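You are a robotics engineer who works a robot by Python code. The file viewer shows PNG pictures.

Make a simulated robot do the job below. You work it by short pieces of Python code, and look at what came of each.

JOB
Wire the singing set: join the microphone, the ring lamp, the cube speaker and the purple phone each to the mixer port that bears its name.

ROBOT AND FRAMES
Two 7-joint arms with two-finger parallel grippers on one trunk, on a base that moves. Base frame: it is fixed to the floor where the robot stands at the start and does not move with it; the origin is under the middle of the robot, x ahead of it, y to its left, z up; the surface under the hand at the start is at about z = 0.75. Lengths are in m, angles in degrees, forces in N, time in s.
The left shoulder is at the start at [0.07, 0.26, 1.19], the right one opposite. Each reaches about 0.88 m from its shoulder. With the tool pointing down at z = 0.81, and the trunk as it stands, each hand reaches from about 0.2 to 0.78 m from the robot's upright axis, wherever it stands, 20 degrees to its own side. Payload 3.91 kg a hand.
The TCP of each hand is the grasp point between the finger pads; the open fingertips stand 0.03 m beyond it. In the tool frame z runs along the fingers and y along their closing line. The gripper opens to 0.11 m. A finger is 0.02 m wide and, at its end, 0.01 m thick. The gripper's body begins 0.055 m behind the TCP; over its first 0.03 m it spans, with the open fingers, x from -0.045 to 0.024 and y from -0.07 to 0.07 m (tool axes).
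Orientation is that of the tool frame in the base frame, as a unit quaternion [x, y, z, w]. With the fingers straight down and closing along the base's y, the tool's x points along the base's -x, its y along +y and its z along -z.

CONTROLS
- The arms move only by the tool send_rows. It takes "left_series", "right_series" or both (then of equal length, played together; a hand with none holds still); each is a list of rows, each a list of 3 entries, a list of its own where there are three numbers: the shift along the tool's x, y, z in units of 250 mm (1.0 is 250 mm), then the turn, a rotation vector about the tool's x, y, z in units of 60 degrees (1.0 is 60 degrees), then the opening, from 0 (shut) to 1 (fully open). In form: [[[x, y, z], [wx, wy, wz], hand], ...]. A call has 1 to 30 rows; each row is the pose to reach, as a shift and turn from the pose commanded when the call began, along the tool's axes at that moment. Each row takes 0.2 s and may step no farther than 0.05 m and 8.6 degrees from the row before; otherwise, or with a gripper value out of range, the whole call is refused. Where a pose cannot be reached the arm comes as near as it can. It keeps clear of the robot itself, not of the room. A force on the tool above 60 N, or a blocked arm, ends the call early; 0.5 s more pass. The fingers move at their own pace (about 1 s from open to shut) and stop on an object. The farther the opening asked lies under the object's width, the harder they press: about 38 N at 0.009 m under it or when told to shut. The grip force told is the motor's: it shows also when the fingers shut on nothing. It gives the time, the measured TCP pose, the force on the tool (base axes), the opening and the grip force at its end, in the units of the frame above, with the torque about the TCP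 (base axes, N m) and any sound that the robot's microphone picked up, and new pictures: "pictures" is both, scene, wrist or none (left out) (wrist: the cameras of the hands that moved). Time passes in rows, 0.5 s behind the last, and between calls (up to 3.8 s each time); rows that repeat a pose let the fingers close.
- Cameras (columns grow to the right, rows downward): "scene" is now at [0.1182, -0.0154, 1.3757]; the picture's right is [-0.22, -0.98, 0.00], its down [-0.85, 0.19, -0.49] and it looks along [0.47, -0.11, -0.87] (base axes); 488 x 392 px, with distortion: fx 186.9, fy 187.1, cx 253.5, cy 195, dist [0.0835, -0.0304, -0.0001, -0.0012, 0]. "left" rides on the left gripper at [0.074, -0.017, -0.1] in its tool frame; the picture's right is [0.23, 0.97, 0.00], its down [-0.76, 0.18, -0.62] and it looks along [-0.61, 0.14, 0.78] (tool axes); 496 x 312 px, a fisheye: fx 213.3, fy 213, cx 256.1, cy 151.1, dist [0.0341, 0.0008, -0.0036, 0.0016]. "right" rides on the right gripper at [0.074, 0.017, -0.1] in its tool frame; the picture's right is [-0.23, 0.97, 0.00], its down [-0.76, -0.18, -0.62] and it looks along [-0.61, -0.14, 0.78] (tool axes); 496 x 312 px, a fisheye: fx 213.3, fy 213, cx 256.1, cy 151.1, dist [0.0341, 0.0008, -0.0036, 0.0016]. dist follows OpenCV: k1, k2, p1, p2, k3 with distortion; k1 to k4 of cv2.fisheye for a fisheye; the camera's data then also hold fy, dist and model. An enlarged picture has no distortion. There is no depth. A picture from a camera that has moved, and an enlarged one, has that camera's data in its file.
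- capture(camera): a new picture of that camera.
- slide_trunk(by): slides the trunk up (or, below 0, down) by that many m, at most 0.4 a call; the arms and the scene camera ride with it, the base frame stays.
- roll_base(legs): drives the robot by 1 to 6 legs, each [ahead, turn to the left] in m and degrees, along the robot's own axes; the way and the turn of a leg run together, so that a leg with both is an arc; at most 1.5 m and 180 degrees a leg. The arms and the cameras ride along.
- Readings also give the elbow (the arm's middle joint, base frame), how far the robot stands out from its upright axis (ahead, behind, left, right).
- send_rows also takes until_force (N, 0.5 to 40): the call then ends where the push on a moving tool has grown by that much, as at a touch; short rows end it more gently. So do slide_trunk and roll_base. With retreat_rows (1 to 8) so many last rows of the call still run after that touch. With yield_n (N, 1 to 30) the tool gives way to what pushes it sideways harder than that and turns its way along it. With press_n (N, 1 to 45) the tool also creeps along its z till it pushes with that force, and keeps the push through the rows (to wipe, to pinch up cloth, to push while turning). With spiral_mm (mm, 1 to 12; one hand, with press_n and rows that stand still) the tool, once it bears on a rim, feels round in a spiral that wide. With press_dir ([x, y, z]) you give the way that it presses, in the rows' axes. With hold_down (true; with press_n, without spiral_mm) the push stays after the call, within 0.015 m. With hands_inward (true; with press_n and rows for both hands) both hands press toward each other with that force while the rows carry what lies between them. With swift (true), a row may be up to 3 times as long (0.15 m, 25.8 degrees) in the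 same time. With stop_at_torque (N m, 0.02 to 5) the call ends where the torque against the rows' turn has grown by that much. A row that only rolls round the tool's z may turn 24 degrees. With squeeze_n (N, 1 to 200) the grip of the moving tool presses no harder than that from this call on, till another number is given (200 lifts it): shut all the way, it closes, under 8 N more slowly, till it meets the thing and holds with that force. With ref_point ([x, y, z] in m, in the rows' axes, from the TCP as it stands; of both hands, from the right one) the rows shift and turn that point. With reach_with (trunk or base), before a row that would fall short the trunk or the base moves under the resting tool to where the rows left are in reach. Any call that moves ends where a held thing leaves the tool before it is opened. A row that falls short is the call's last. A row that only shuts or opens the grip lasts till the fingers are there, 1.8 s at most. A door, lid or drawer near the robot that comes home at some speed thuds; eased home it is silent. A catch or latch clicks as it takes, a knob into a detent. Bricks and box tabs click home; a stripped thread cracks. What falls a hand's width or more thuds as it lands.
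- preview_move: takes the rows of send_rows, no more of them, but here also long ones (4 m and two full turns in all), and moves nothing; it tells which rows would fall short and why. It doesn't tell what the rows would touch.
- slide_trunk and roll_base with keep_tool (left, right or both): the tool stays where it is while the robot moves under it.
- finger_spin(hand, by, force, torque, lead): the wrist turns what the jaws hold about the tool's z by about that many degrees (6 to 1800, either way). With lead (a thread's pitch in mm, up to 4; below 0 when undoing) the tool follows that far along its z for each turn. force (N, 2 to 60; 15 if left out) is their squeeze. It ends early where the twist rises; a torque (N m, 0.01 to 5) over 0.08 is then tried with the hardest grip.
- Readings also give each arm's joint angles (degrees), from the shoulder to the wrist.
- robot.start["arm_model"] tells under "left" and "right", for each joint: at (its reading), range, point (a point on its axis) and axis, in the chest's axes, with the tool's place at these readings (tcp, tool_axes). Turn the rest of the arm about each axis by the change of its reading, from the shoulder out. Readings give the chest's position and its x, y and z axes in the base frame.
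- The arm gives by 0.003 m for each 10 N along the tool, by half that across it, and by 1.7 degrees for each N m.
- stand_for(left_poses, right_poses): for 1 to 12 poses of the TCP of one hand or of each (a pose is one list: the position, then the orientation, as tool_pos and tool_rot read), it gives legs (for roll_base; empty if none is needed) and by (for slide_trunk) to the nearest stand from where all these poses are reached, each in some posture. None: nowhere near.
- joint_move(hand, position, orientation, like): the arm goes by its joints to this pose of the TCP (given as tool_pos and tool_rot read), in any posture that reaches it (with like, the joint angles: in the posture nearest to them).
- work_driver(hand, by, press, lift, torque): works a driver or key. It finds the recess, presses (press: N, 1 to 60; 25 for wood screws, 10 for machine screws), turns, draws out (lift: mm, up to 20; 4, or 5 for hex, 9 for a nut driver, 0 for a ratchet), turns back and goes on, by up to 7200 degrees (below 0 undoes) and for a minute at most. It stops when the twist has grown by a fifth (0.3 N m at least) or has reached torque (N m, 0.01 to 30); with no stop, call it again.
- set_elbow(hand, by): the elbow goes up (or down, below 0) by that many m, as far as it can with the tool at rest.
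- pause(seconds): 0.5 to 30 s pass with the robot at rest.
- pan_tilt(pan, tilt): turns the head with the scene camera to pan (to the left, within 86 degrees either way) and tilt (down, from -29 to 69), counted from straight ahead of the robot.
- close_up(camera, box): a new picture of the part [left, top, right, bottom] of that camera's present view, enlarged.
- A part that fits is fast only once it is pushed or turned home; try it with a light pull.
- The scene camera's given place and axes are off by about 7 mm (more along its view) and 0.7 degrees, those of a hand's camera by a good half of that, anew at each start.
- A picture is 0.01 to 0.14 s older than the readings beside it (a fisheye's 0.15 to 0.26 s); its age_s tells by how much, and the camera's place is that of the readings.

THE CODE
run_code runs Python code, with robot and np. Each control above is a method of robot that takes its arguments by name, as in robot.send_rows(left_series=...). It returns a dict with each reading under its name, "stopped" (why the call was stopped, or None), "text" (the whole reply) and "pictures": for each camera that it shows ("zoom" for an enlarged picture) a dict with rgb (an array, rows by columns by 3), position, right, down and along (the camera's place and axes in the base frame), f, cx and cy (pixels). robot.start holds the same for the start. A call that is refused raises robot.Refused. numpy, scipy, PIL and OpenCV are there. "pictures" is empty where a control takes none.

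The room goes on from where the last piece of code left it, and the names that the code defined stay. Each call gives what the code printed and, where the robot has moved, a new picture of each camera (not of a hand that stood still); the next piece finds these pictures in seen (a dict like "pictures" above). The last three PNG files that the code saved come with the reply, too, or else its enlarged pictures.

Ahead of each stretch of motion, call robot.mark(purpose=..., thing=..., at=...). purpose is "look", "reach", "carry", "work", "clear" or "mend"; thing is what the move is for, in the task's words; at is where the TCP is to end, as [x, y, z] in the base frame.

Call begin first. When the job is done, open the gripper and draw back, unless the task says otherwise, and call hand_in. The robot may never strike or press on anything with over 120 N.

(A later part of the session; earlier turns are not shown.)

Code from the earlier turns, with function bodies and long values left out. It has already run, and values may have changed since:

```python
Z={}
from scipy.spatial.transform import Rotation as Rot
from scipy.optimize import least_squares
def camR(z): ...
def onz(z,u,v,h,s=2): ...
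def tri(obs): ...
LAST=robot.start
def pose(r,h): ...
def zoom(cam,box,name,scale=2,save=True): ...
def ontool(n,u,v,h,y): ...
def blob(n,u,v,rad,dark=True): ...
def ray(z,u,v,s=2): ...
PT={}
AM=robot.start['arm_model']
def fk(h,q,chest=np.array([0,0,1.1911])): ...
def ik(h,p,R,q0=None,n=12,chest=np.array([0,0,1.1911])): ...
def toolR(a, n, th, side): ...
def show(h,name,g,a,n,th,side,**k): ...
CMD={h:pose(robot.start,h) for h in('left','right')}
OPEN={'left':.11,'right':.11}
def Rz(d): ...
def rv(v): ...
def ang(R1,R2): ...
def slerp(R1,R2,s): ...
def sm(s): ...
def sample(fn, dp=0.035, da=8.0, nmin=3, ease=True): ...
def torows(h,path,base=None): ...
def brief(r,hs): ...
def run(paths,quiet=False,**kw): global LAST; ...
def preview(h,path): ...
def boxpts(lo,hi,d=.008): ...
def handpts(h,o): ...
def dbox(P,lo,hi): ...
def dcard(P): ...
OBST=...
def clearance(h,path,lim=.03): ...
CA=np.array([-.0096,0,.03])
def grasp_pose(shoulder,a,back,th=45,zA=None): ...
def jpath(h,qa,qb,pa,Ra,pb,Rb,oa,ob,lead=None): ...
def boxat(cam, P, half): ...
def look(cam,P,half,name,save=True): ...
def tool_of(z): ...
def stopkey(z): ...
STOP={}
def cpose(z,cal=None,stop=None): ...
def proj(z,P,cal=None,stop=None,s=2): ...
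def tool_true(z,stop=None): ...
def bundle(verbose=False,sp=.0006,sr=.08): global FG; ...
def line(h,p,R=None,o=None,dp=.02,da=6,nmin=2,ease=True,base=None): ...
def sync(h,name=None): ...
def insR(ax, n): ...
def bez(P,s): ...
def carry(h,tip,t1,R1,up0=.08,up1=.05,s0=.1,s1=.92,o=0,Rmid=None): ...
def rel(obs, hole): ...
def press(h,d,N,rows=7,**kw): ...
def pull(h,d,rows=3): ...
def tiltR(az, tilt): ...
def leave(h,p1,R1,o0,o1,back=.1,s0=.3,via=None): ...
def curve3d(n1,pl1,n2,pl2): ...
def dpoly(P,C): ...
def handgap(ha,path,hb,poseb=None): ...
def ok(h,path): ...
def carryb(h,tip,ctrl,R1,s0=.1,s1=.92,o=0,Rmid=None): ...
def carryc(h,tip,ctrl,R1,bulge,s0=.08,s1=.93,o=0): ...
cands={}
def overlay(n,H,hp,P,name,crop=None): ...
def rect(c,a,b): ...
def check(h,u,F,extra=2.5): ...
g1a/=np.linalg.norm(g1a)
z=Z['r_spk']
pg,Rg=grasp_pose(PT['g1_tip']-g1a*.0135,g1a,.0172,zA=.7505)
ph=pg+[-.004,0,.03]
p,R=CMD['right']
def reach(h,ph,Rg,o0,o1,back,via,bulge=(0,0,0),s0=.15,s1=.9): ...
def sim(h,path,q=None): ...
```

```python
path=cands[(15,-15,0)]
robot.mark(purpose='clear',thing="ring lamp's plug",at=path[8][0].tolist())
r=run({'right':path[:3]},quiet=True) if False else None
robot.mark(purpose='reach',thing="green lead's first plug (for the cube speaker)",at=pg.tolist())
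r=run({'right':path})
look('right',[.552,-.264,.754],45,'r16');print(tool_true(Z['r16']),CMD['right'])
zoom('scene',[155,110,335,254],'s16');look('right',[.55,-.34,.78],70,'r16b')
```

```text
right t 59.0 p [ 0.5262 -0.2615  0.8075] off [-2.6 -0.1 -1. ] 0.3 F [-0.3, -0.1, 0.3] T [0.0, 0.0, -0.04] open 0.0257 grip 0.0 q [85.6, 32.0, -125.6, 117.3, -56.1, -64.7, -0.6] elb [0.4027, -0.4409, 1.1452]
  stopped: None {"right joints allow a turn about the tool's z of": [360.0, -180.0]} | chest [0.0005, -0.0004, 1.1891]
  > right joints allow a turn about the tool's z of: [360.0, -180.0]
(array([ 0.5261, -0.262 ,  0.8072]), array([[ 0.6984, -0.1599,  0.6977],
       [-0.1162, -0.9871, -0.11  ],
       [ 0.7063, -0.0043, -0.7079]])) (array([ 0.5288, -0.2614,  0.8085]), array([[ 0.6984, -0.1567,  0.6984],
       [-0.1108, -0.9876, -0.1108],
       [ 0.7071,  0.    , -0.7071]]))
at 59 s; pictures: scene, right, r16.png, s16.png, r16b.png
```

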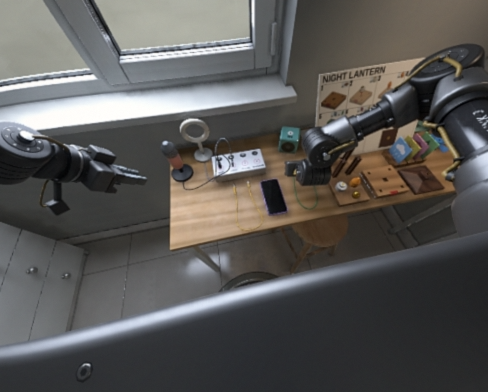

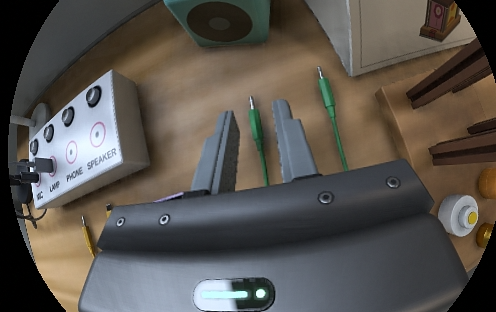

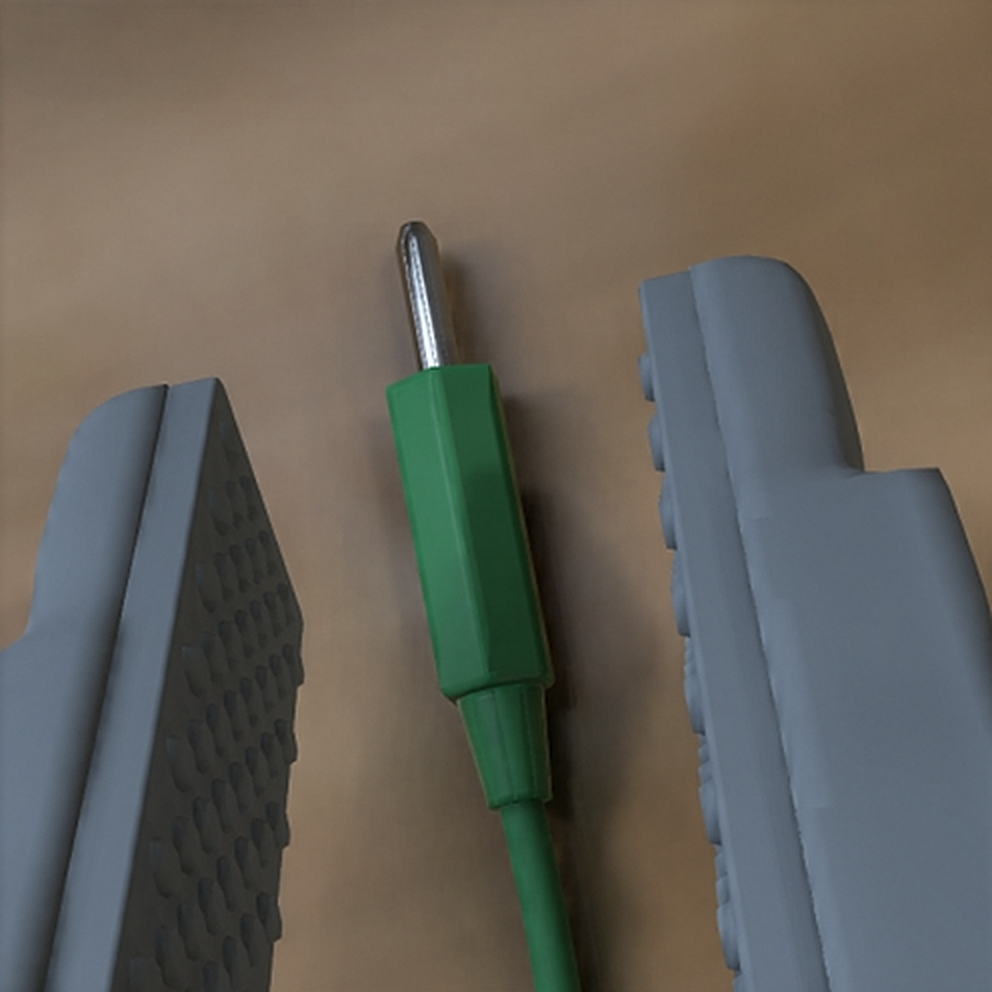

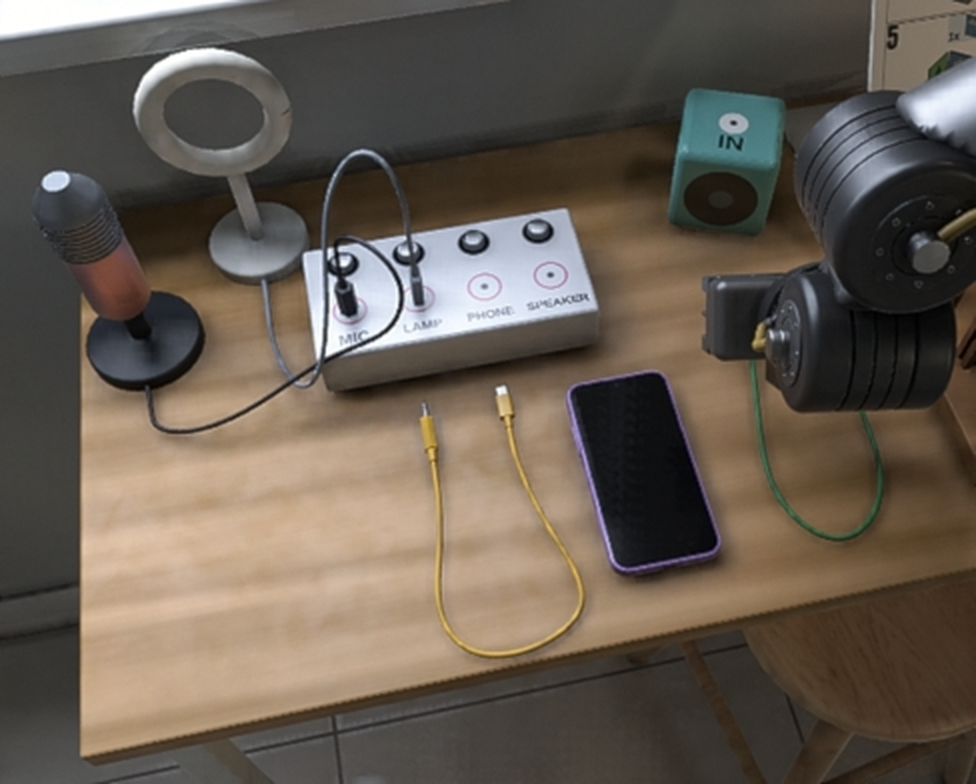

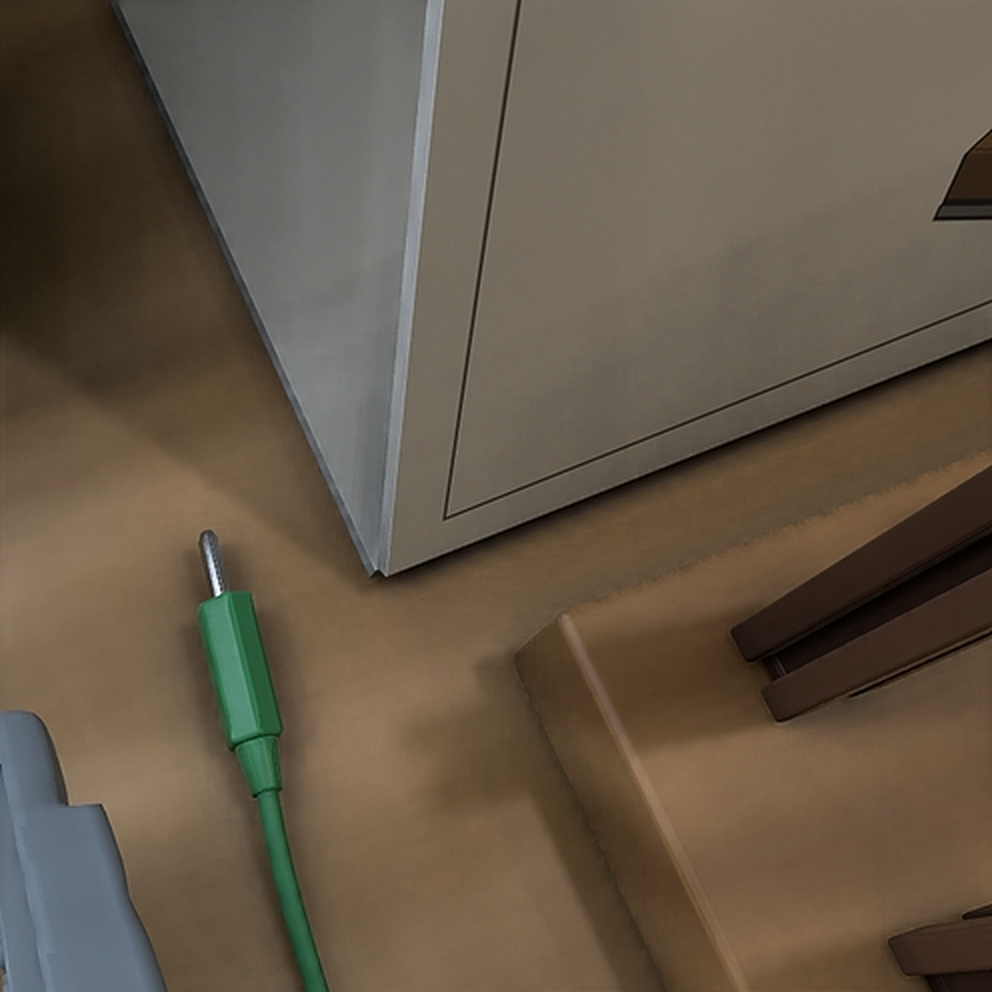

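```python
def locate(obs,sr=.15,sp=.003):
    k=stopkey(Z[obs[0][0]])
    def res(e):
        r=[]
        for n,u,v,P in obs:
            z=Z[n];mm=np.linalg.norm(P-z['position'])/(2*z['f']);r+=list((proj(z,P,stop={k:e})-[u,v])*mm/.0003)
        return np.r_[r,e[:3]/sp,e[3:]/np.radians(sr)]
    s=least_squares(res,np.zeros(6),x_scale=1e-3);STOP[k]=s.x
    print('stop offset mm',np.round(s.x[:3]*1000,2),np.round(np.degrees(s.x[3:]),2),'res mm',np.round(s.fun[:-6]*.3,2))
locate([('r16',413,226,PT['g1_tip']),('r16',521,797,PT['g1_back']),('r16b',208,533,PT['g2_tip']),('r16b',267,788,PT['g2_back']),('r16b',380,575,PT['card_c'])])
z=Z['r16'];zc=.7545
t_,b_=onz(z,413,226,zc),onz(z,521,797,zc);print(t_,b_,onz(z,439,368,.759),onz(z,488,678,.759),onz(z,387,388,.757),onz(z,491,366,.757));print(tool_true(z)[0])
```

```text
stop offset mm [-0.44 -2.6   0.17] [ 0.    0.01 -0.13] res mm [ 0.17 -0.12 -0.29 -0.27 -0.13  0.06  0.24  0.28  0.03  0.01]
[ 0.5766 -0.2684  0.7545] [ 0.529  -0.2612  0.7545] [ 0.5629 -0.2668  0.759 ] [ 0.538  -0.2623  0.759 ] [ 0.5636 -0.2622  0.757 ] [ 0.5622 -0.2706  0.757 ]
[ 0.5256 -0.2647  0.8073]
at 59 s; pictures: none, as the robot has not moved
```

```python
def descend(h,pg,Rg,extra=.0008):
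    p0,R0=CMD[h];o=OPEN[h];path=[]
    dz=p0[2]-pg[2];zs=list(np.linspace(0,dz-.004,max(2,int(np.ceil((dz-.004)/.005)))+1)[1:])+[dz-.0022,dz-.001,dz,dz+extra]
    for x in zs:
        s=sm(x/max(dz-.008,.002));p=p0+(pg-p0)*s;p[2]=p0[2]-x;path.append((p,slerp(R0,Rg,s),o))
    r=run({h:path},until_force=2.5)
    if r['stopped']: CMD[h]=(pg.copy(),Rg.copy())
    return r
a=(t_-b_)/np.linalg.norm(t_-b_);CMD['right']=tool_true(z)
pg,Rg=grasp_pose(t_-a*.0138,a,.0172,zA=.7502)
r=descend('right',pg,Rg)
p,R=CMD['right'];r=run({'right':[(p+[0,0,.0002],R,0)]})
look('right',[.556,-.265,.754],42,'r17');look('right',[.55,-.34,.78],70,'r17b')
```

```text
right t 61.8 p [ 0.5334 -0.2584  0.7786] off [0. 0. 0.] 0.0 F [0.8, -0.2, 0.2] T [-0.01, -0.04, 0.08] open 0.0257 grip 0.1 q [80.1, 34.9, -123.6, 112.8, -41.4, -65.9, -18.7] elb [0.3905, -0.4535, 1.1179]
  stopped: stopped in row 10 (right hand): the force on the tool changed by as much as was asked; the commanded pose now lies on the row's line, as far along as the tool got {"right joints allow a turn about the tool's z of": [360.0, -170.0], 'stopped in row 10 (right hand)': "the force on the tool changed by as much as was asked; the commanded pose now lies on the row's line, as far along as the tool got"} | chest [0.0005, 0.0003, 1.188]
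  > right joints allow a turn about the tool's z of: [360.0, -170.0]
right t 62.5 p [ 0.5333 -0.2585  0.7786] off [1.6 3.1 0.2] 0.34 F [0.4, 0.0, 1.5] T [0.0, 0.0, -0.03] open 0.0083 grip 38.2 q [80.1, 34.9, -123.6, 112.9, -41.4, -65.9, -18.7] elb [0.3896, -0.4583, 1.1176]
  stopped: None {"right joints allow a turn about the tool's z of": [360.0, -170.0]} | chest [0.0006, 0.0004, 1.188]
  > right joints allow a turn about the tool's z of: [360.0, -170.0]
at 63 s; pictures: scene, right, r17.png, r17b.png
```

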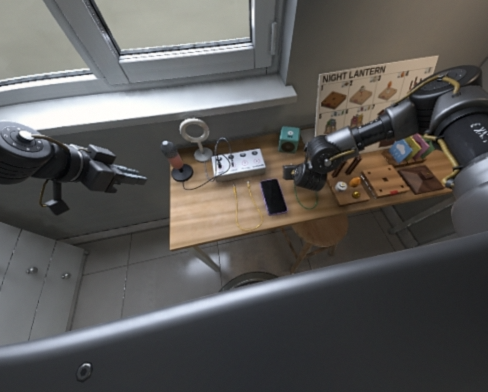

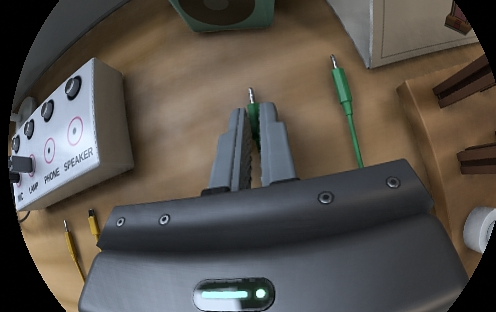

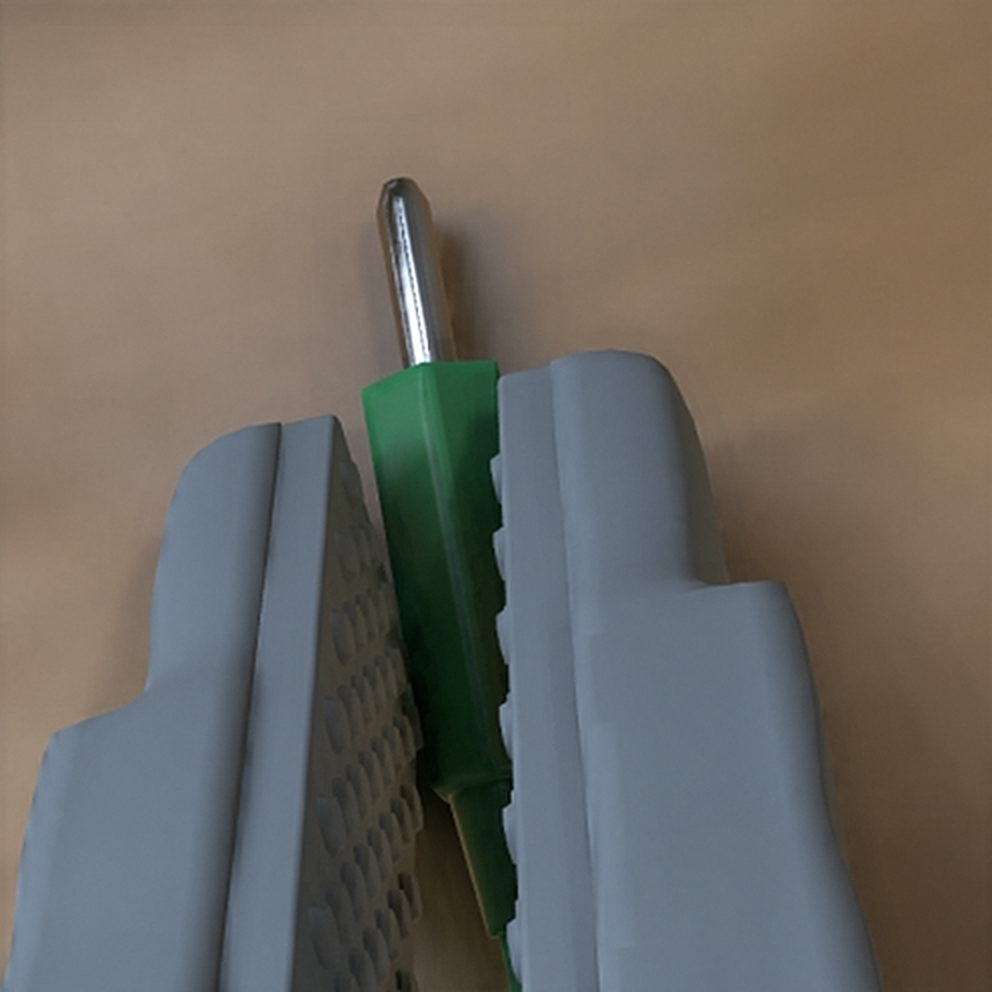

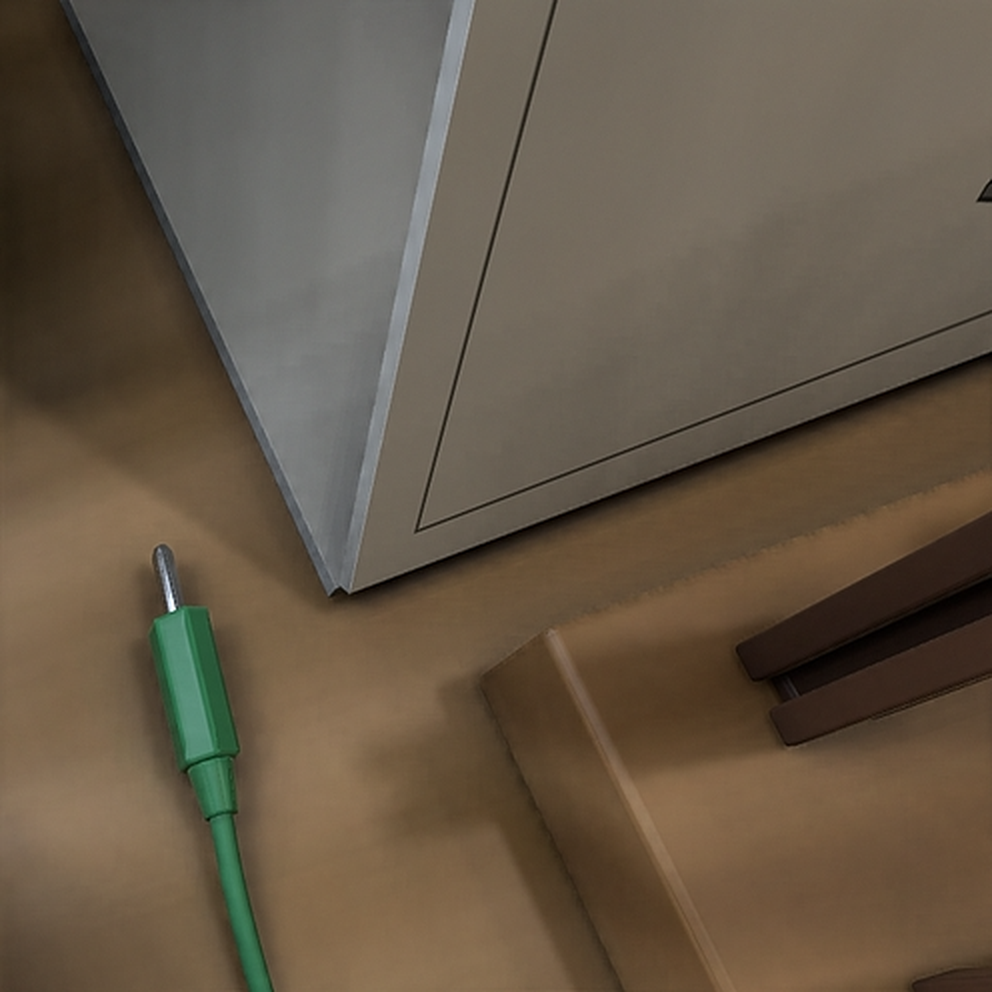

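```python
locate([('r17b',162,547,PT['g2_tip']),('r17b',221,812,PT['g2_back']),('r17b',340,594,PT['card_c'])])
z=Z['r17'];p0,R0=tool_true(z);print(p0,CMD['right'][0],'corner',p0+R0@CA)
def heldtip(z,u,v,hA):
    p0,R0=tool_true(z);tw=onz(z,u,v,(p0+R0@CA)[2]+hA);tip=R0.T@(tw-p0);a=R0[:,2].copy();a[2]=0;ax=R0.T@a;ax[1]=0;return tip,ax/np.linalg.norm(ax)
tip,ax=heldtip(z,399,183,.0044);print(tip,ax)
CMD['right']=(p0,R0);tw=p0+R0@tip
t1=PT['spk']+[0,0,.006]
ctrl=[tw+[0,0,.07],t1+[0,-.03,.06],t1+[0,0,.025],t1]
for az in(-90,-110):
  Ri=insR(ax,[np.cos(np.radians(az)),np.sin(np.radians(az))])
  for b in((0,0,0),(10,-15,0)):
    path=carryc('right',tip,ctrl,Ri,np.array(b));cands[(az,b)]=path
    print(az,b,len(path),ok('right',path+[(path[-1][0]-[0,0,.03],Ri,0)])[:150],np.round(sim('right',path)[-1][0]))
    clearance('right',[(p,R,.009) for p,R,o in path[2:]+[(path[-1][0]-[0,0,.02],Ri,0)]],.05)
```

```text
stop offset mm [-1.54 -1.43 -0.88] [-0.01  0.03  0.06] res mm [-0.11  0.17  0.2   0.01 -0.06 -0.17]
[ 0.5319 -0.2608  0.7777] [ 0.5317 -0.2616  0.7784] corner [ 0.5461 -0.2629  0.7497]
[0.0156 0.0001 0.0489] [0.7084 0.     0.7058]
-90 (0, 0, 0) 19 every row is in reach [ 70.  34. -83.  76. -53.  21.  41.]
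clearance {('fing', 'table'): (0.0408, 0), ('fing', 'mixer'): (0.005, 17), ('fing', 'knobs'): (0.0156, 17), ('cam', 'spk'): (0.041, 17), ('body', 'spk'): (0.0375, 17)}
-90 (10, -15, 0) 20 every row is in reach [ 74.  35. -92.  77. -46.  24.  45.]
clearance {('fing', 'table'): (0.0389, 0), ('fing', 'mixer'): (0.005, 18), ('fing', 'knobs'): (0.0156, 18), ('cam', 'spk'): (0.041, 18), ('body', 'spk'): (0.0375, 18)}
-110 (0, 0, 0) 20 every row is in reach [ 65.  41. -81.  93. -42.   1.  62.]
clearance {('fing', 'table'): (0.0411, 0), ('fing', 'mixer'): (0.005, 18), ('fing', 'knobs'): (0.0159, 18), ('body', 'spk'): (0.0251, 18)}
-110 (10, -15, 0) 21 every row is in reach [ 70.  41. -89.  93. -36.   3.  65.]
clearance {('fing', 'table'): (0.0376, 0), ('fing', 'mixer'): (0.005, 19), ('fing', 'knobs'): (0.0159, 19), ('body', 'spk'): (0.0251, 19)}
at 63 s; pictures: scene
```

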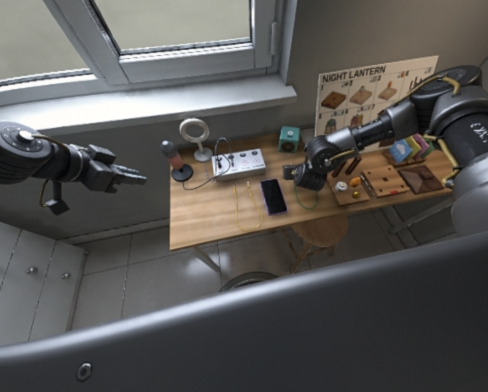

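```python
Ri=insR(ax,[0,-1]);nv=np.array([0,-1.,0]);H=PT['spk']
robot.mark(purpose='carry',thing="green lead's plug to the SPEAKER port",at=(H-[0,0,.014]-Ri@tip).tolist())
r=run({'right':cands[(-90,(0,0,0))]})
look('right',H+[0,0,.012],42,'r18');look('left',H+[0,0,.01],20,'l18');look('scene',H+[0,0,.01],32,'s18')
```

```text
right t 66.8 p [ 0.5921 -0.1461  0.8449] off [1.2 2.8 0.4] 0.23 F [-0.2, 0.3, 0.3] T [-0.03, 0.0, 0.02] open 0.0083 grip 38.3 q [69.8, 34.2, -81.4, 75.9, -54.1, 19.7, 40.6] elb [0.3805, -0.445, 1.0801]
  stopped: None {"right joints allow a turn about the tool's z of": [140.0, -250.0]} | chest [0.0013, 0.0002, 1.1919]
  > right joints allow a turn about the tool's z of: [140.0, -250.0]
at 67 s; pictures: scene, right, r18.png, l18.png, s18.png
```

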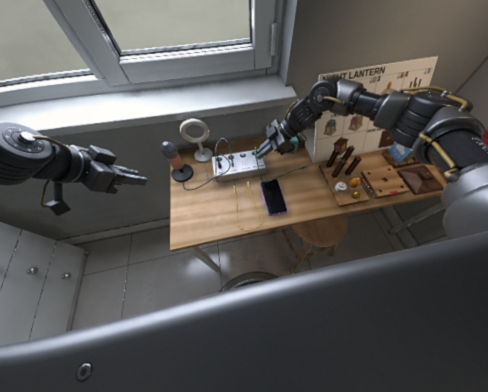

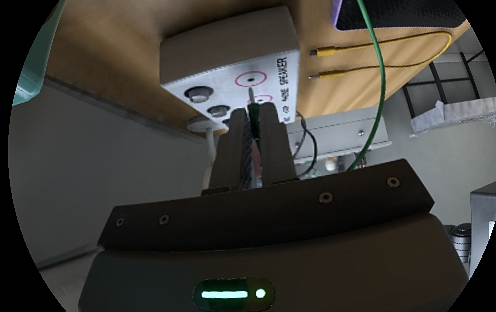

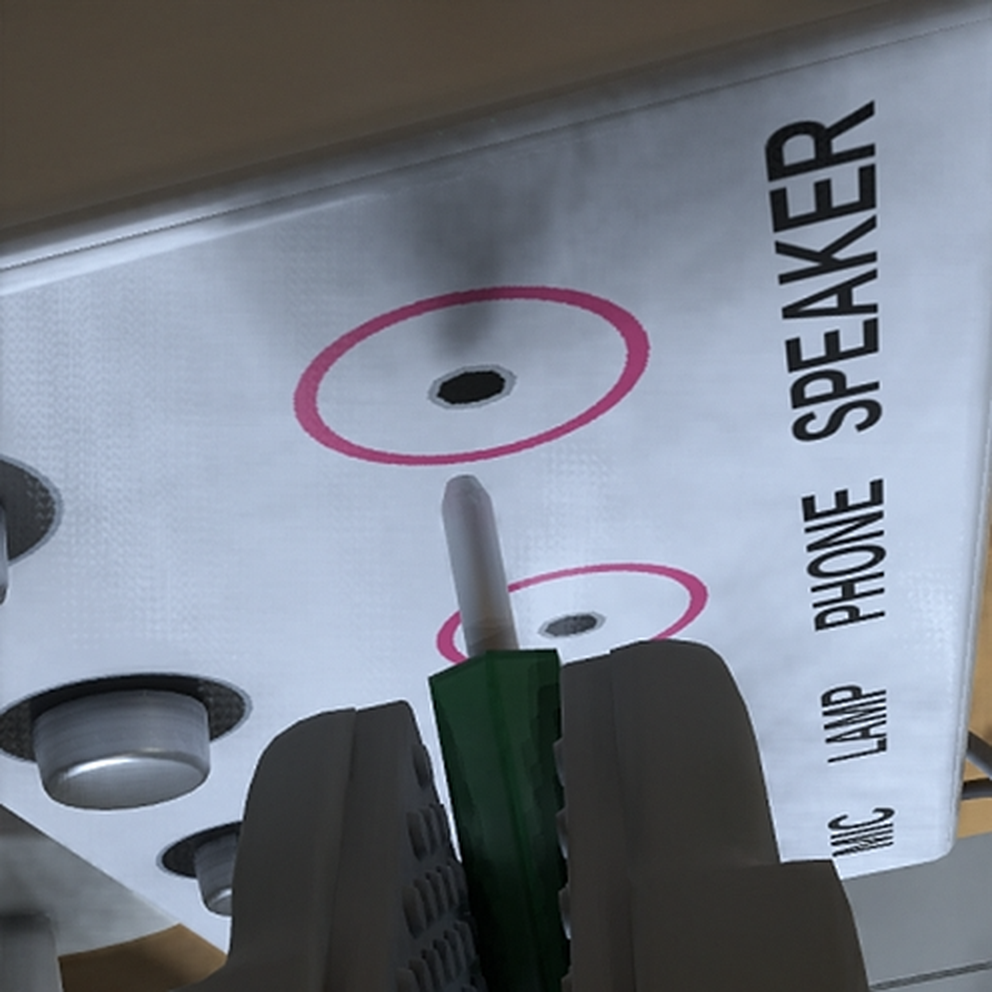

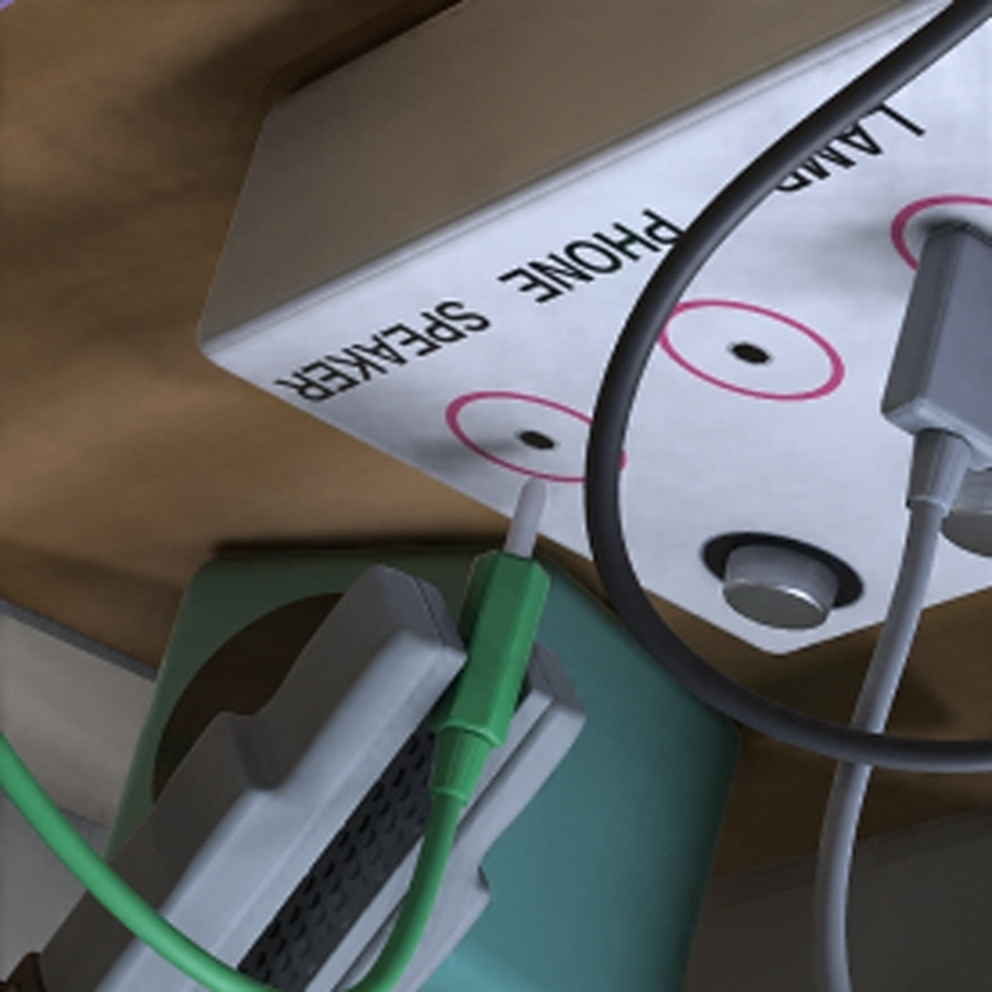

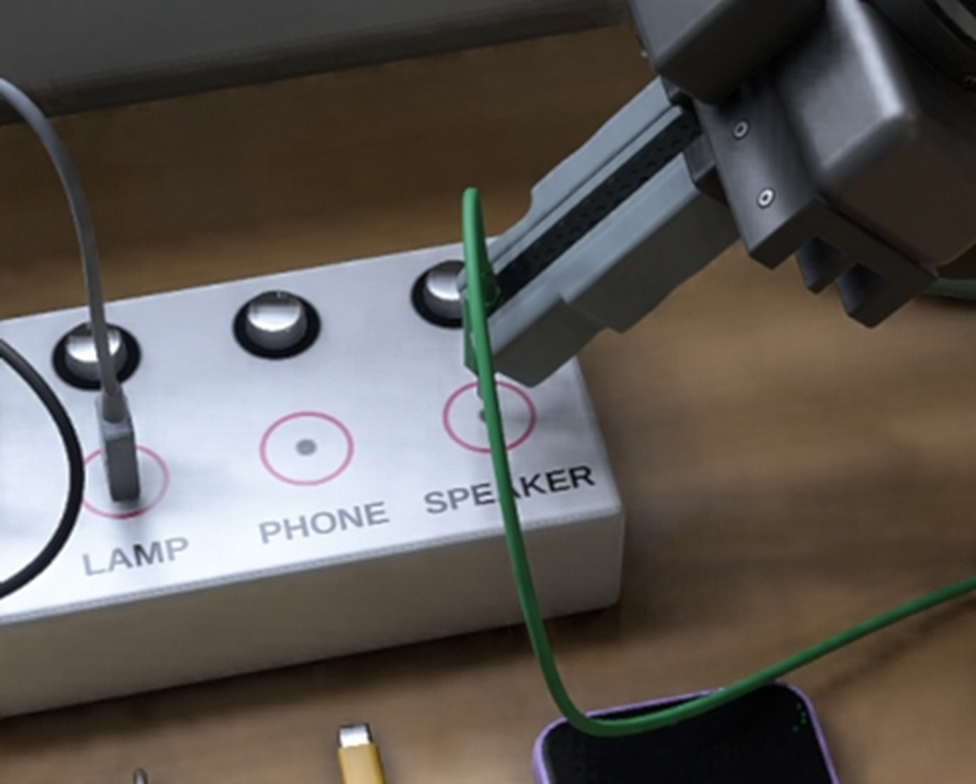

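```python
t=rel([('r18',(472.5,387),(463.5,480)),('l18',blob('l18',537,439,28)[1:],(536,481))],H)
locate([('r18',472.5,387,PT['spk']),('r18',572,624,PT['phone'])])
p,R=tool_true(Z['r18']);print('by own camera',(p+R@tip-H)*1000,proj(Z['r18'],p+R@tip))
d=proj(Z['l18'],H)-np.array(blob('l18',537,439,28)[1:]);print('back px',proj(Z['l18'],t-R@ax*.0483)-d,'seen (449,797)')
zoom('scene',[225,130,345,226],'s18b')
```

```text
r18 hole off px [ -2.4 -27.6]
l18 hole off px [-2.2  4. ]
rel mm [1.62 0.63 5.84] [np.float64(0.1), np.float64(0.1)]
stop offset mm [-0.49 -2.8  -0.42] [0.03 0.   0.02] res mm [-0.11 -0.19  0.11  0.18]
by own camera [ 1.3741 -0.012   6.5711] [466.749  480.0038]
back px [446.8881 799.1831] seen (449,797)
at 67 s; pictures: s18b.png
```

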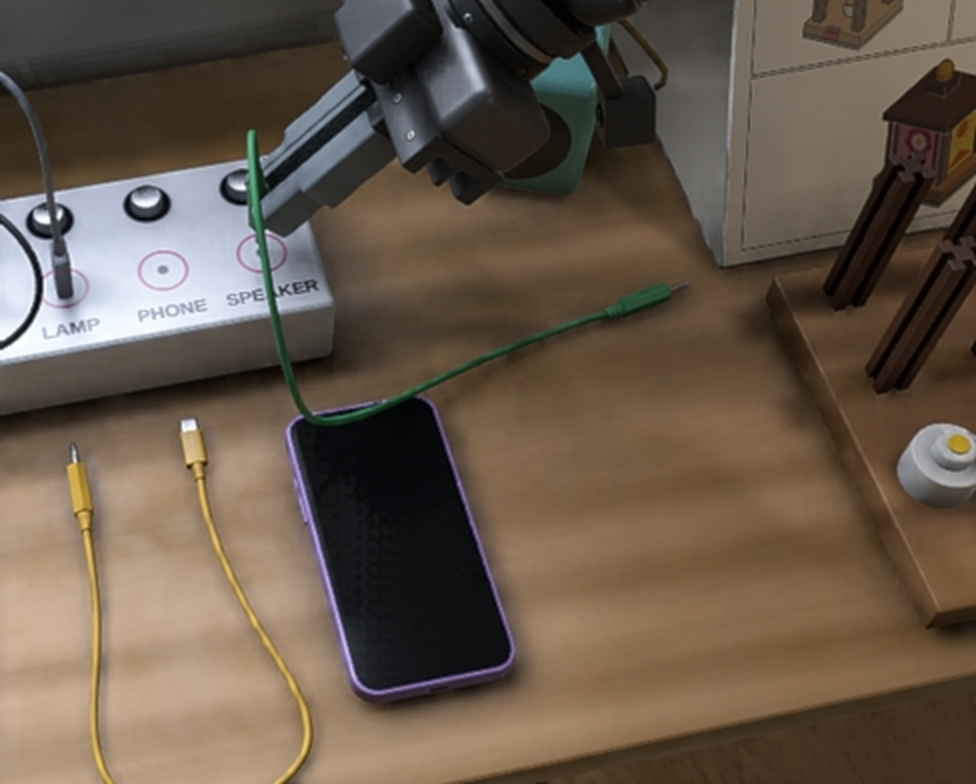

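```python
def slide_in(h,d,gap,depth,F=7,u=(0,0,-1)):
    p,R=CMD[h];u=np.array(u,float);d=np.array(d,float)
    zs=[gap*.25,gap*.55,gap*.85]+list(np.arange(gap+.001,gap+depth+.0001,.002))
    return run({h:[(p+d*min(1,(i+1)/2)+u*dz,R,0) for i,dz in enumerate(zs)]},until_force=F)
robot.mark(purpose='work',thing="green lead's plug into the SPEAKER port",at=(CMD['right'][0]-[0,0,.02]).tolist())
r=slide_in('right',[-.0016,-.0005,0],.0059,.015)
look('right',H+[0,0,.008],36,'r19');look('left',H+[0,0,.01],20,'l19')
```

```text
right t 69.5 p [ 0.5902 -0.1469  0.8302] off [0. 0. 0.] 0.0 F [0.2, 0.4, -0.6] T [0.01, -0.01, 0.01] open 0.0083 grip 37.9 q [68.6, 33.7, -81.9, 74.5, -53.3, 19.8, 39.1] elb [0.3812, -0.4466, 1.0736]
  stopped: stopped in row 11 (right hand): the force on the tool changed by as much as was asked; the commanded pose now lies on the row's line, as far along as the tool got {"right joints allow a turn about the tool's z of": [150.0, -240.0], 'stopped in row 11 (right hand)': "the force on the tool changed by as much as was asked; the commanded pose now lies on the row's line, as far along as the tool got"} | chest [0.0011, 0.0, 1.1918]
  > right joints allow a turn about the tool's z of: [150.0, -240.0]
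at 70 s; pictures: scene, right, r19.png, l19.png
```

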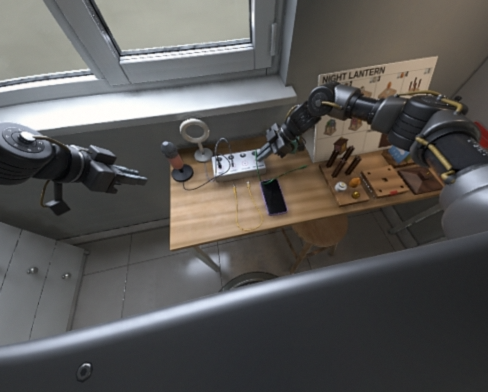

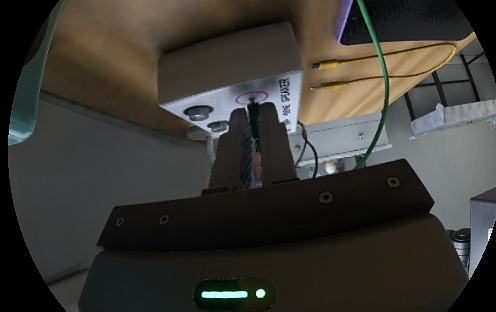

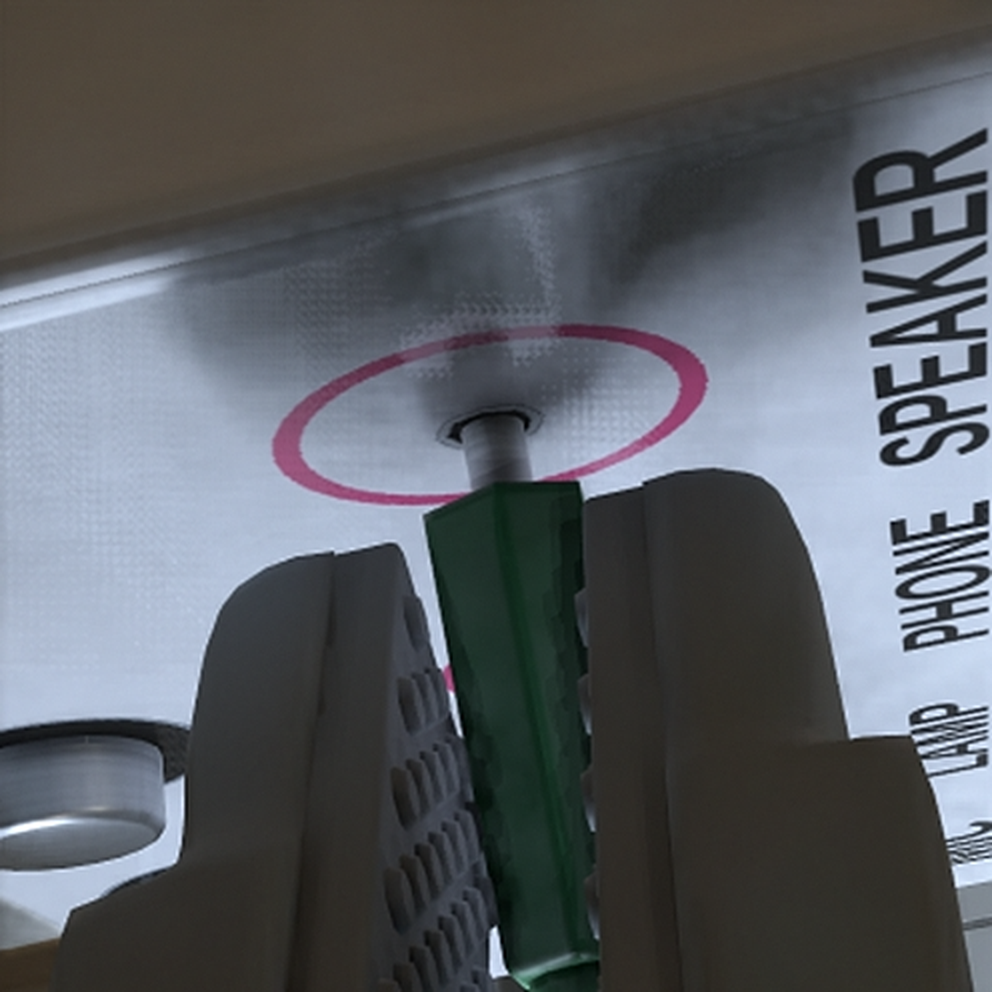

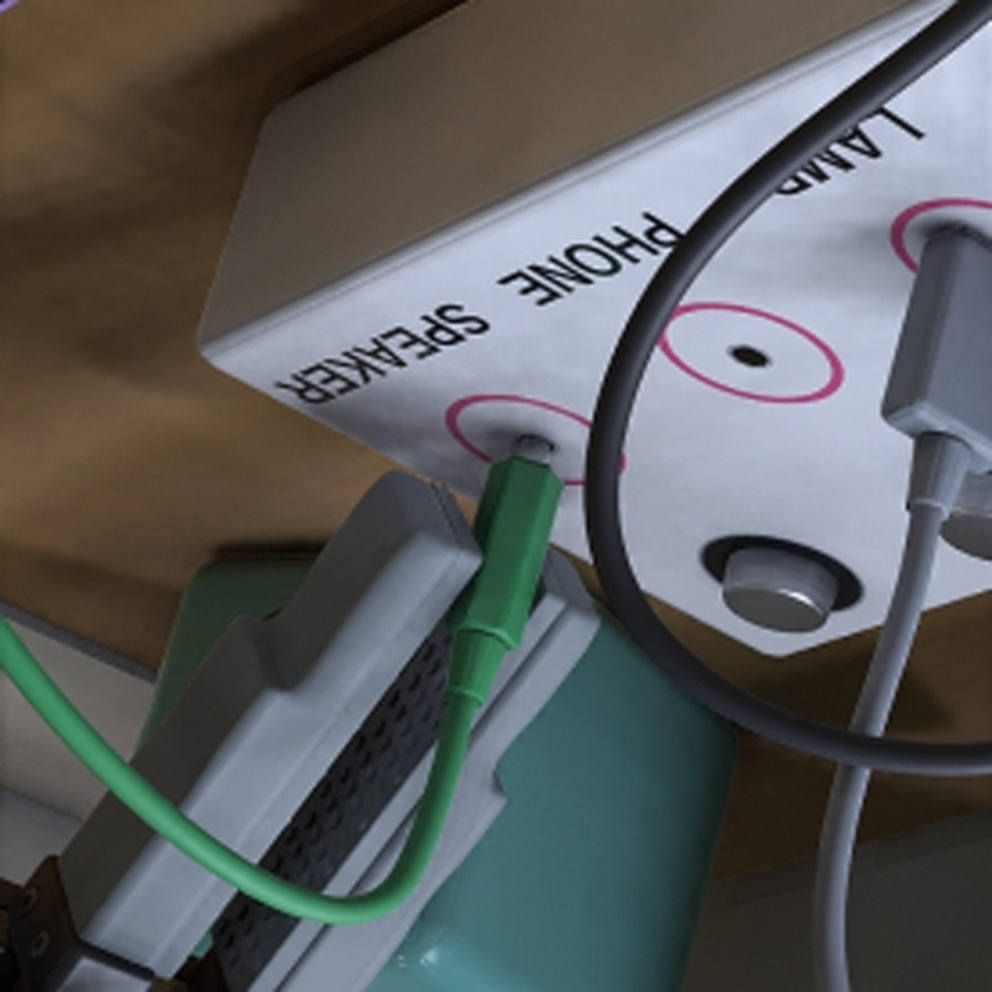

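```python
def check(h,u,F,extra=2.2,c=.00045):
    p,R=CMD[h];u=np.array(u,float);u/=np.linalg.norm(u);e=F*c
    ds=[e*.35,e*.7,e]+[e+.0007*(i+1) for i in range(13)]
    return run({h:[(p+u*x,R,OPEN[h]) for x in ds]},until_force=F+extra)
r=press('right',np.array([0,0,-1])-.03*nv,18,rows=6)
look('right',H+[0,0,.008],36,'r20')
if r.get('heard'):
    r=check('right',np.array([0,0,1])+.03*nv,r['right_wrist_force'][2])
    look('right',H+[0,0,.008],36,'r21')
```

```text
right t 71.1 p [ 0.5918 -0.147   0.8253] off [0. 0. 0.] 0.0 F [-1.4, -1.5, 17.5] T [0.32, 0.14, 0.02] open 0.0083 grip 38.0 q [67.8, 33.4, -81.9, 73.0, -52.5, 20.8, 37.7] elb [0.3813, -0.4429, 1.0682]
  stopped: None {'left_mean force': [-0.17, -0.02, -0.06], 'right_mean force': [-1.31, -1.6, 10.85], "right joints allow a turn about the tool's z of": [150.0, -240.0], 'heard': 'snap'} | chest [-0.0026, -0.0007, 1.1906]
  > left_mean force: [-0.17, -0.02, -0.06]
  > right_mean force: [-1.31, -1.6, 10.85]
  > right joints allow a turn about the tool's z of: [150.0, -240.0]
  > heard: snap
right t 74.9 p [ 0.5914 -0.1455  0.8315] off [ -0.4   2.  -10.8] 0.89 F [0.1, 1.7, -6.3] T [-0.08, -0.06, -0.03] open 0.0083 grip 37.6 q [68.7, 33.6, -81.5, 74.7, -53.7, 19.3, 39.3] elb [0.3817, -0.4447, 1.0729]
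  stopped: None {"right joints allow a turn about the tool's z of": [150.0, -240.0]} | chest [0.0005, -0.0005, 1.1905]
  > right joints allow a turn about the tool's z of: [150.0, -240.0]
at 75 s; pictures: scene, r20.png, r21.png
```

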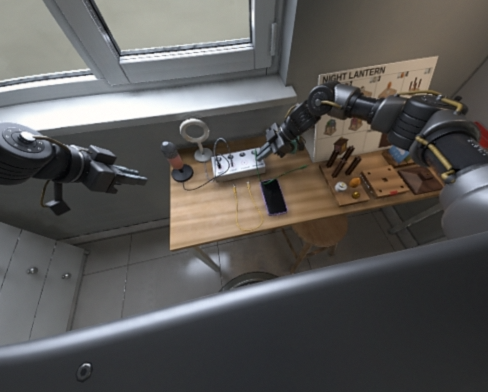

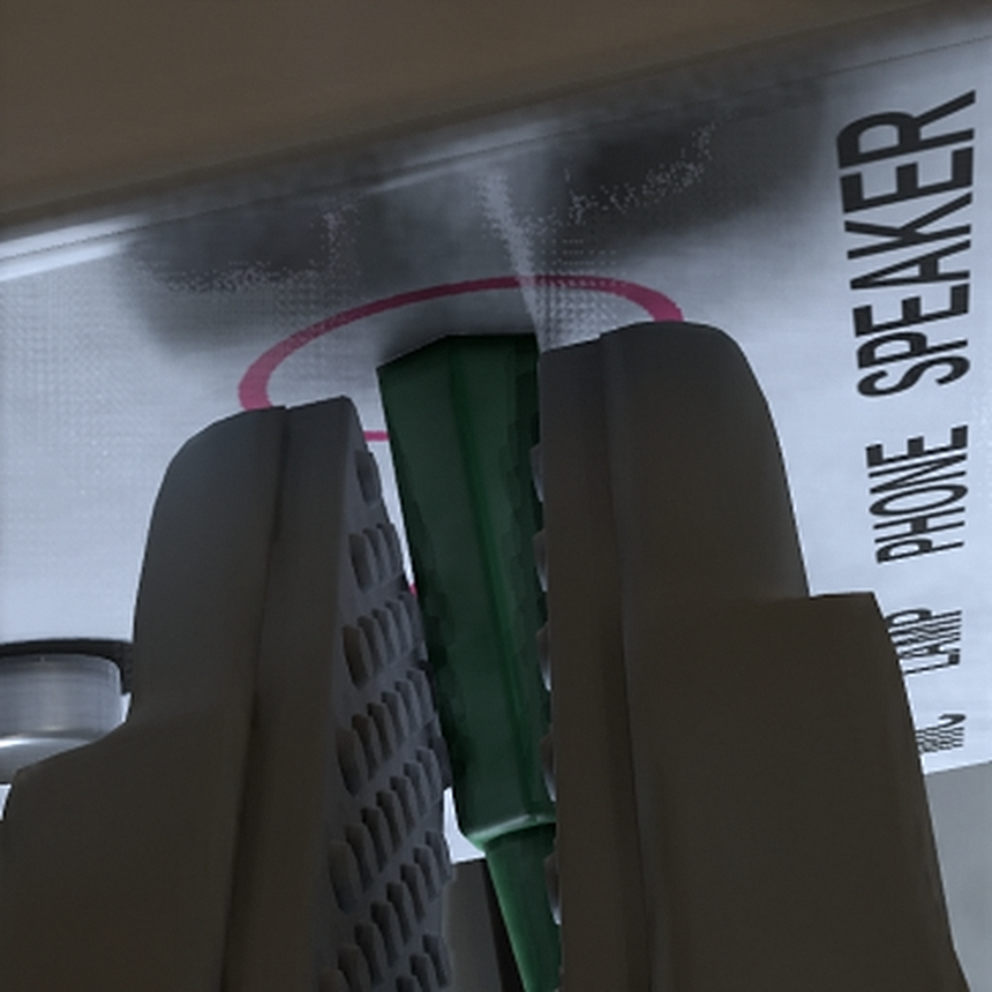

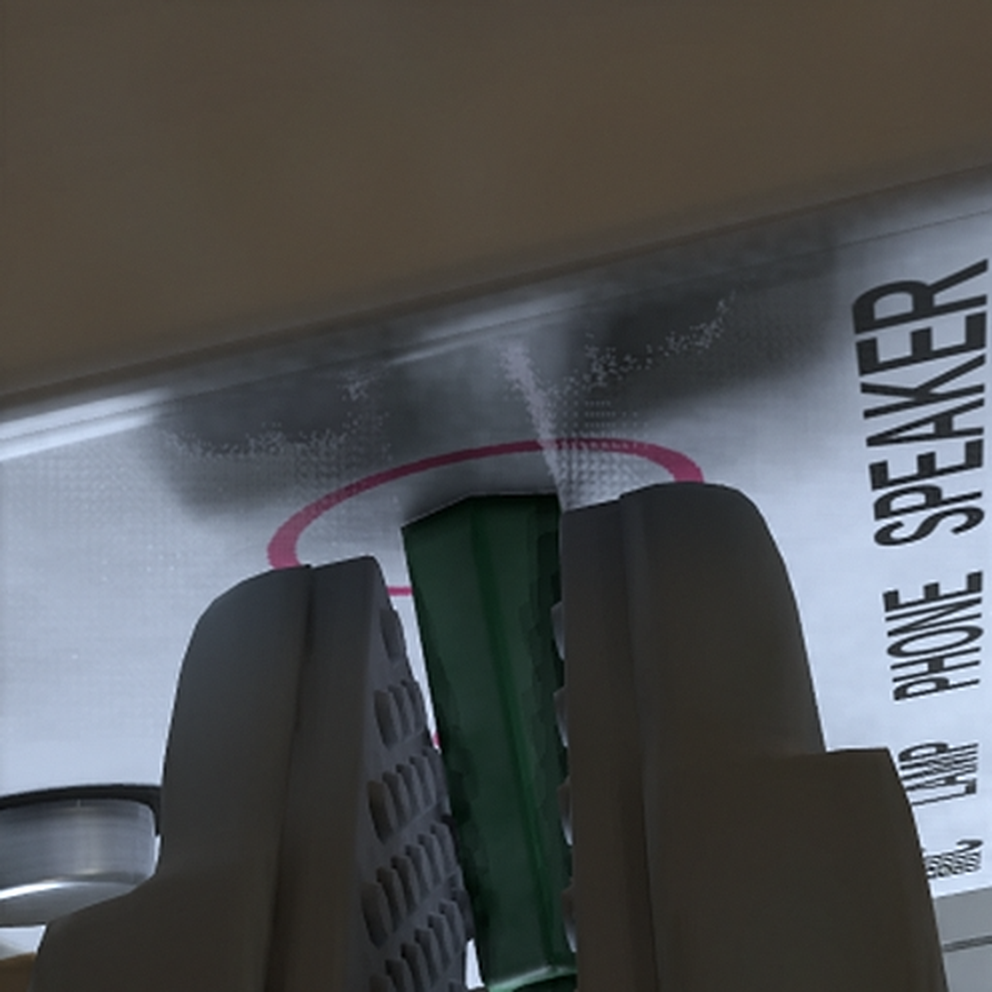

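```python
p,R=CMD['right']
r=run({'right':[(p-np.array([0,-.0002,.0088])*s,R,0) for s in(.2,.4,.6,.75,.9,1,1,1)]})
zoom('scene',[200,120,345,236],'s22');look('left',[.55,-.31,.755],22,'l22')
```

```text
right t 76.6 p [ 0.5914 -0.1482  0.8244] off [-0.4 -0.9 -9.1] 0.72 F [-0.4, 0.3, 3.0] T [-0.01, 0.02, 0.0] open 0.0083 grip 38.4 q [68.1, 33.4, -81.8, 73.6, -53.3, 19.9, 38.3] elb [0.377, -0.4421, 1.0723]
  stopped: None {'left_mean force': [-0.03, 0.3, 0.0], 'right_mean force': [-1.04, -1.39, 1.57], "right joints allow a turn about the tool's z of": [150.0, -240.0]} | chest [-0.0005, -0.0006, 1.1903]
  > left_mean force: [-0.03, 0.3, 0.0]
  > right_mean force: [-1.04, -1.39, 1.57]
  > right joints allow a turn about the tool's z of: [150.0, -240.0]
at 77 s; pictures: scene, right, s22.png, l22.png
```

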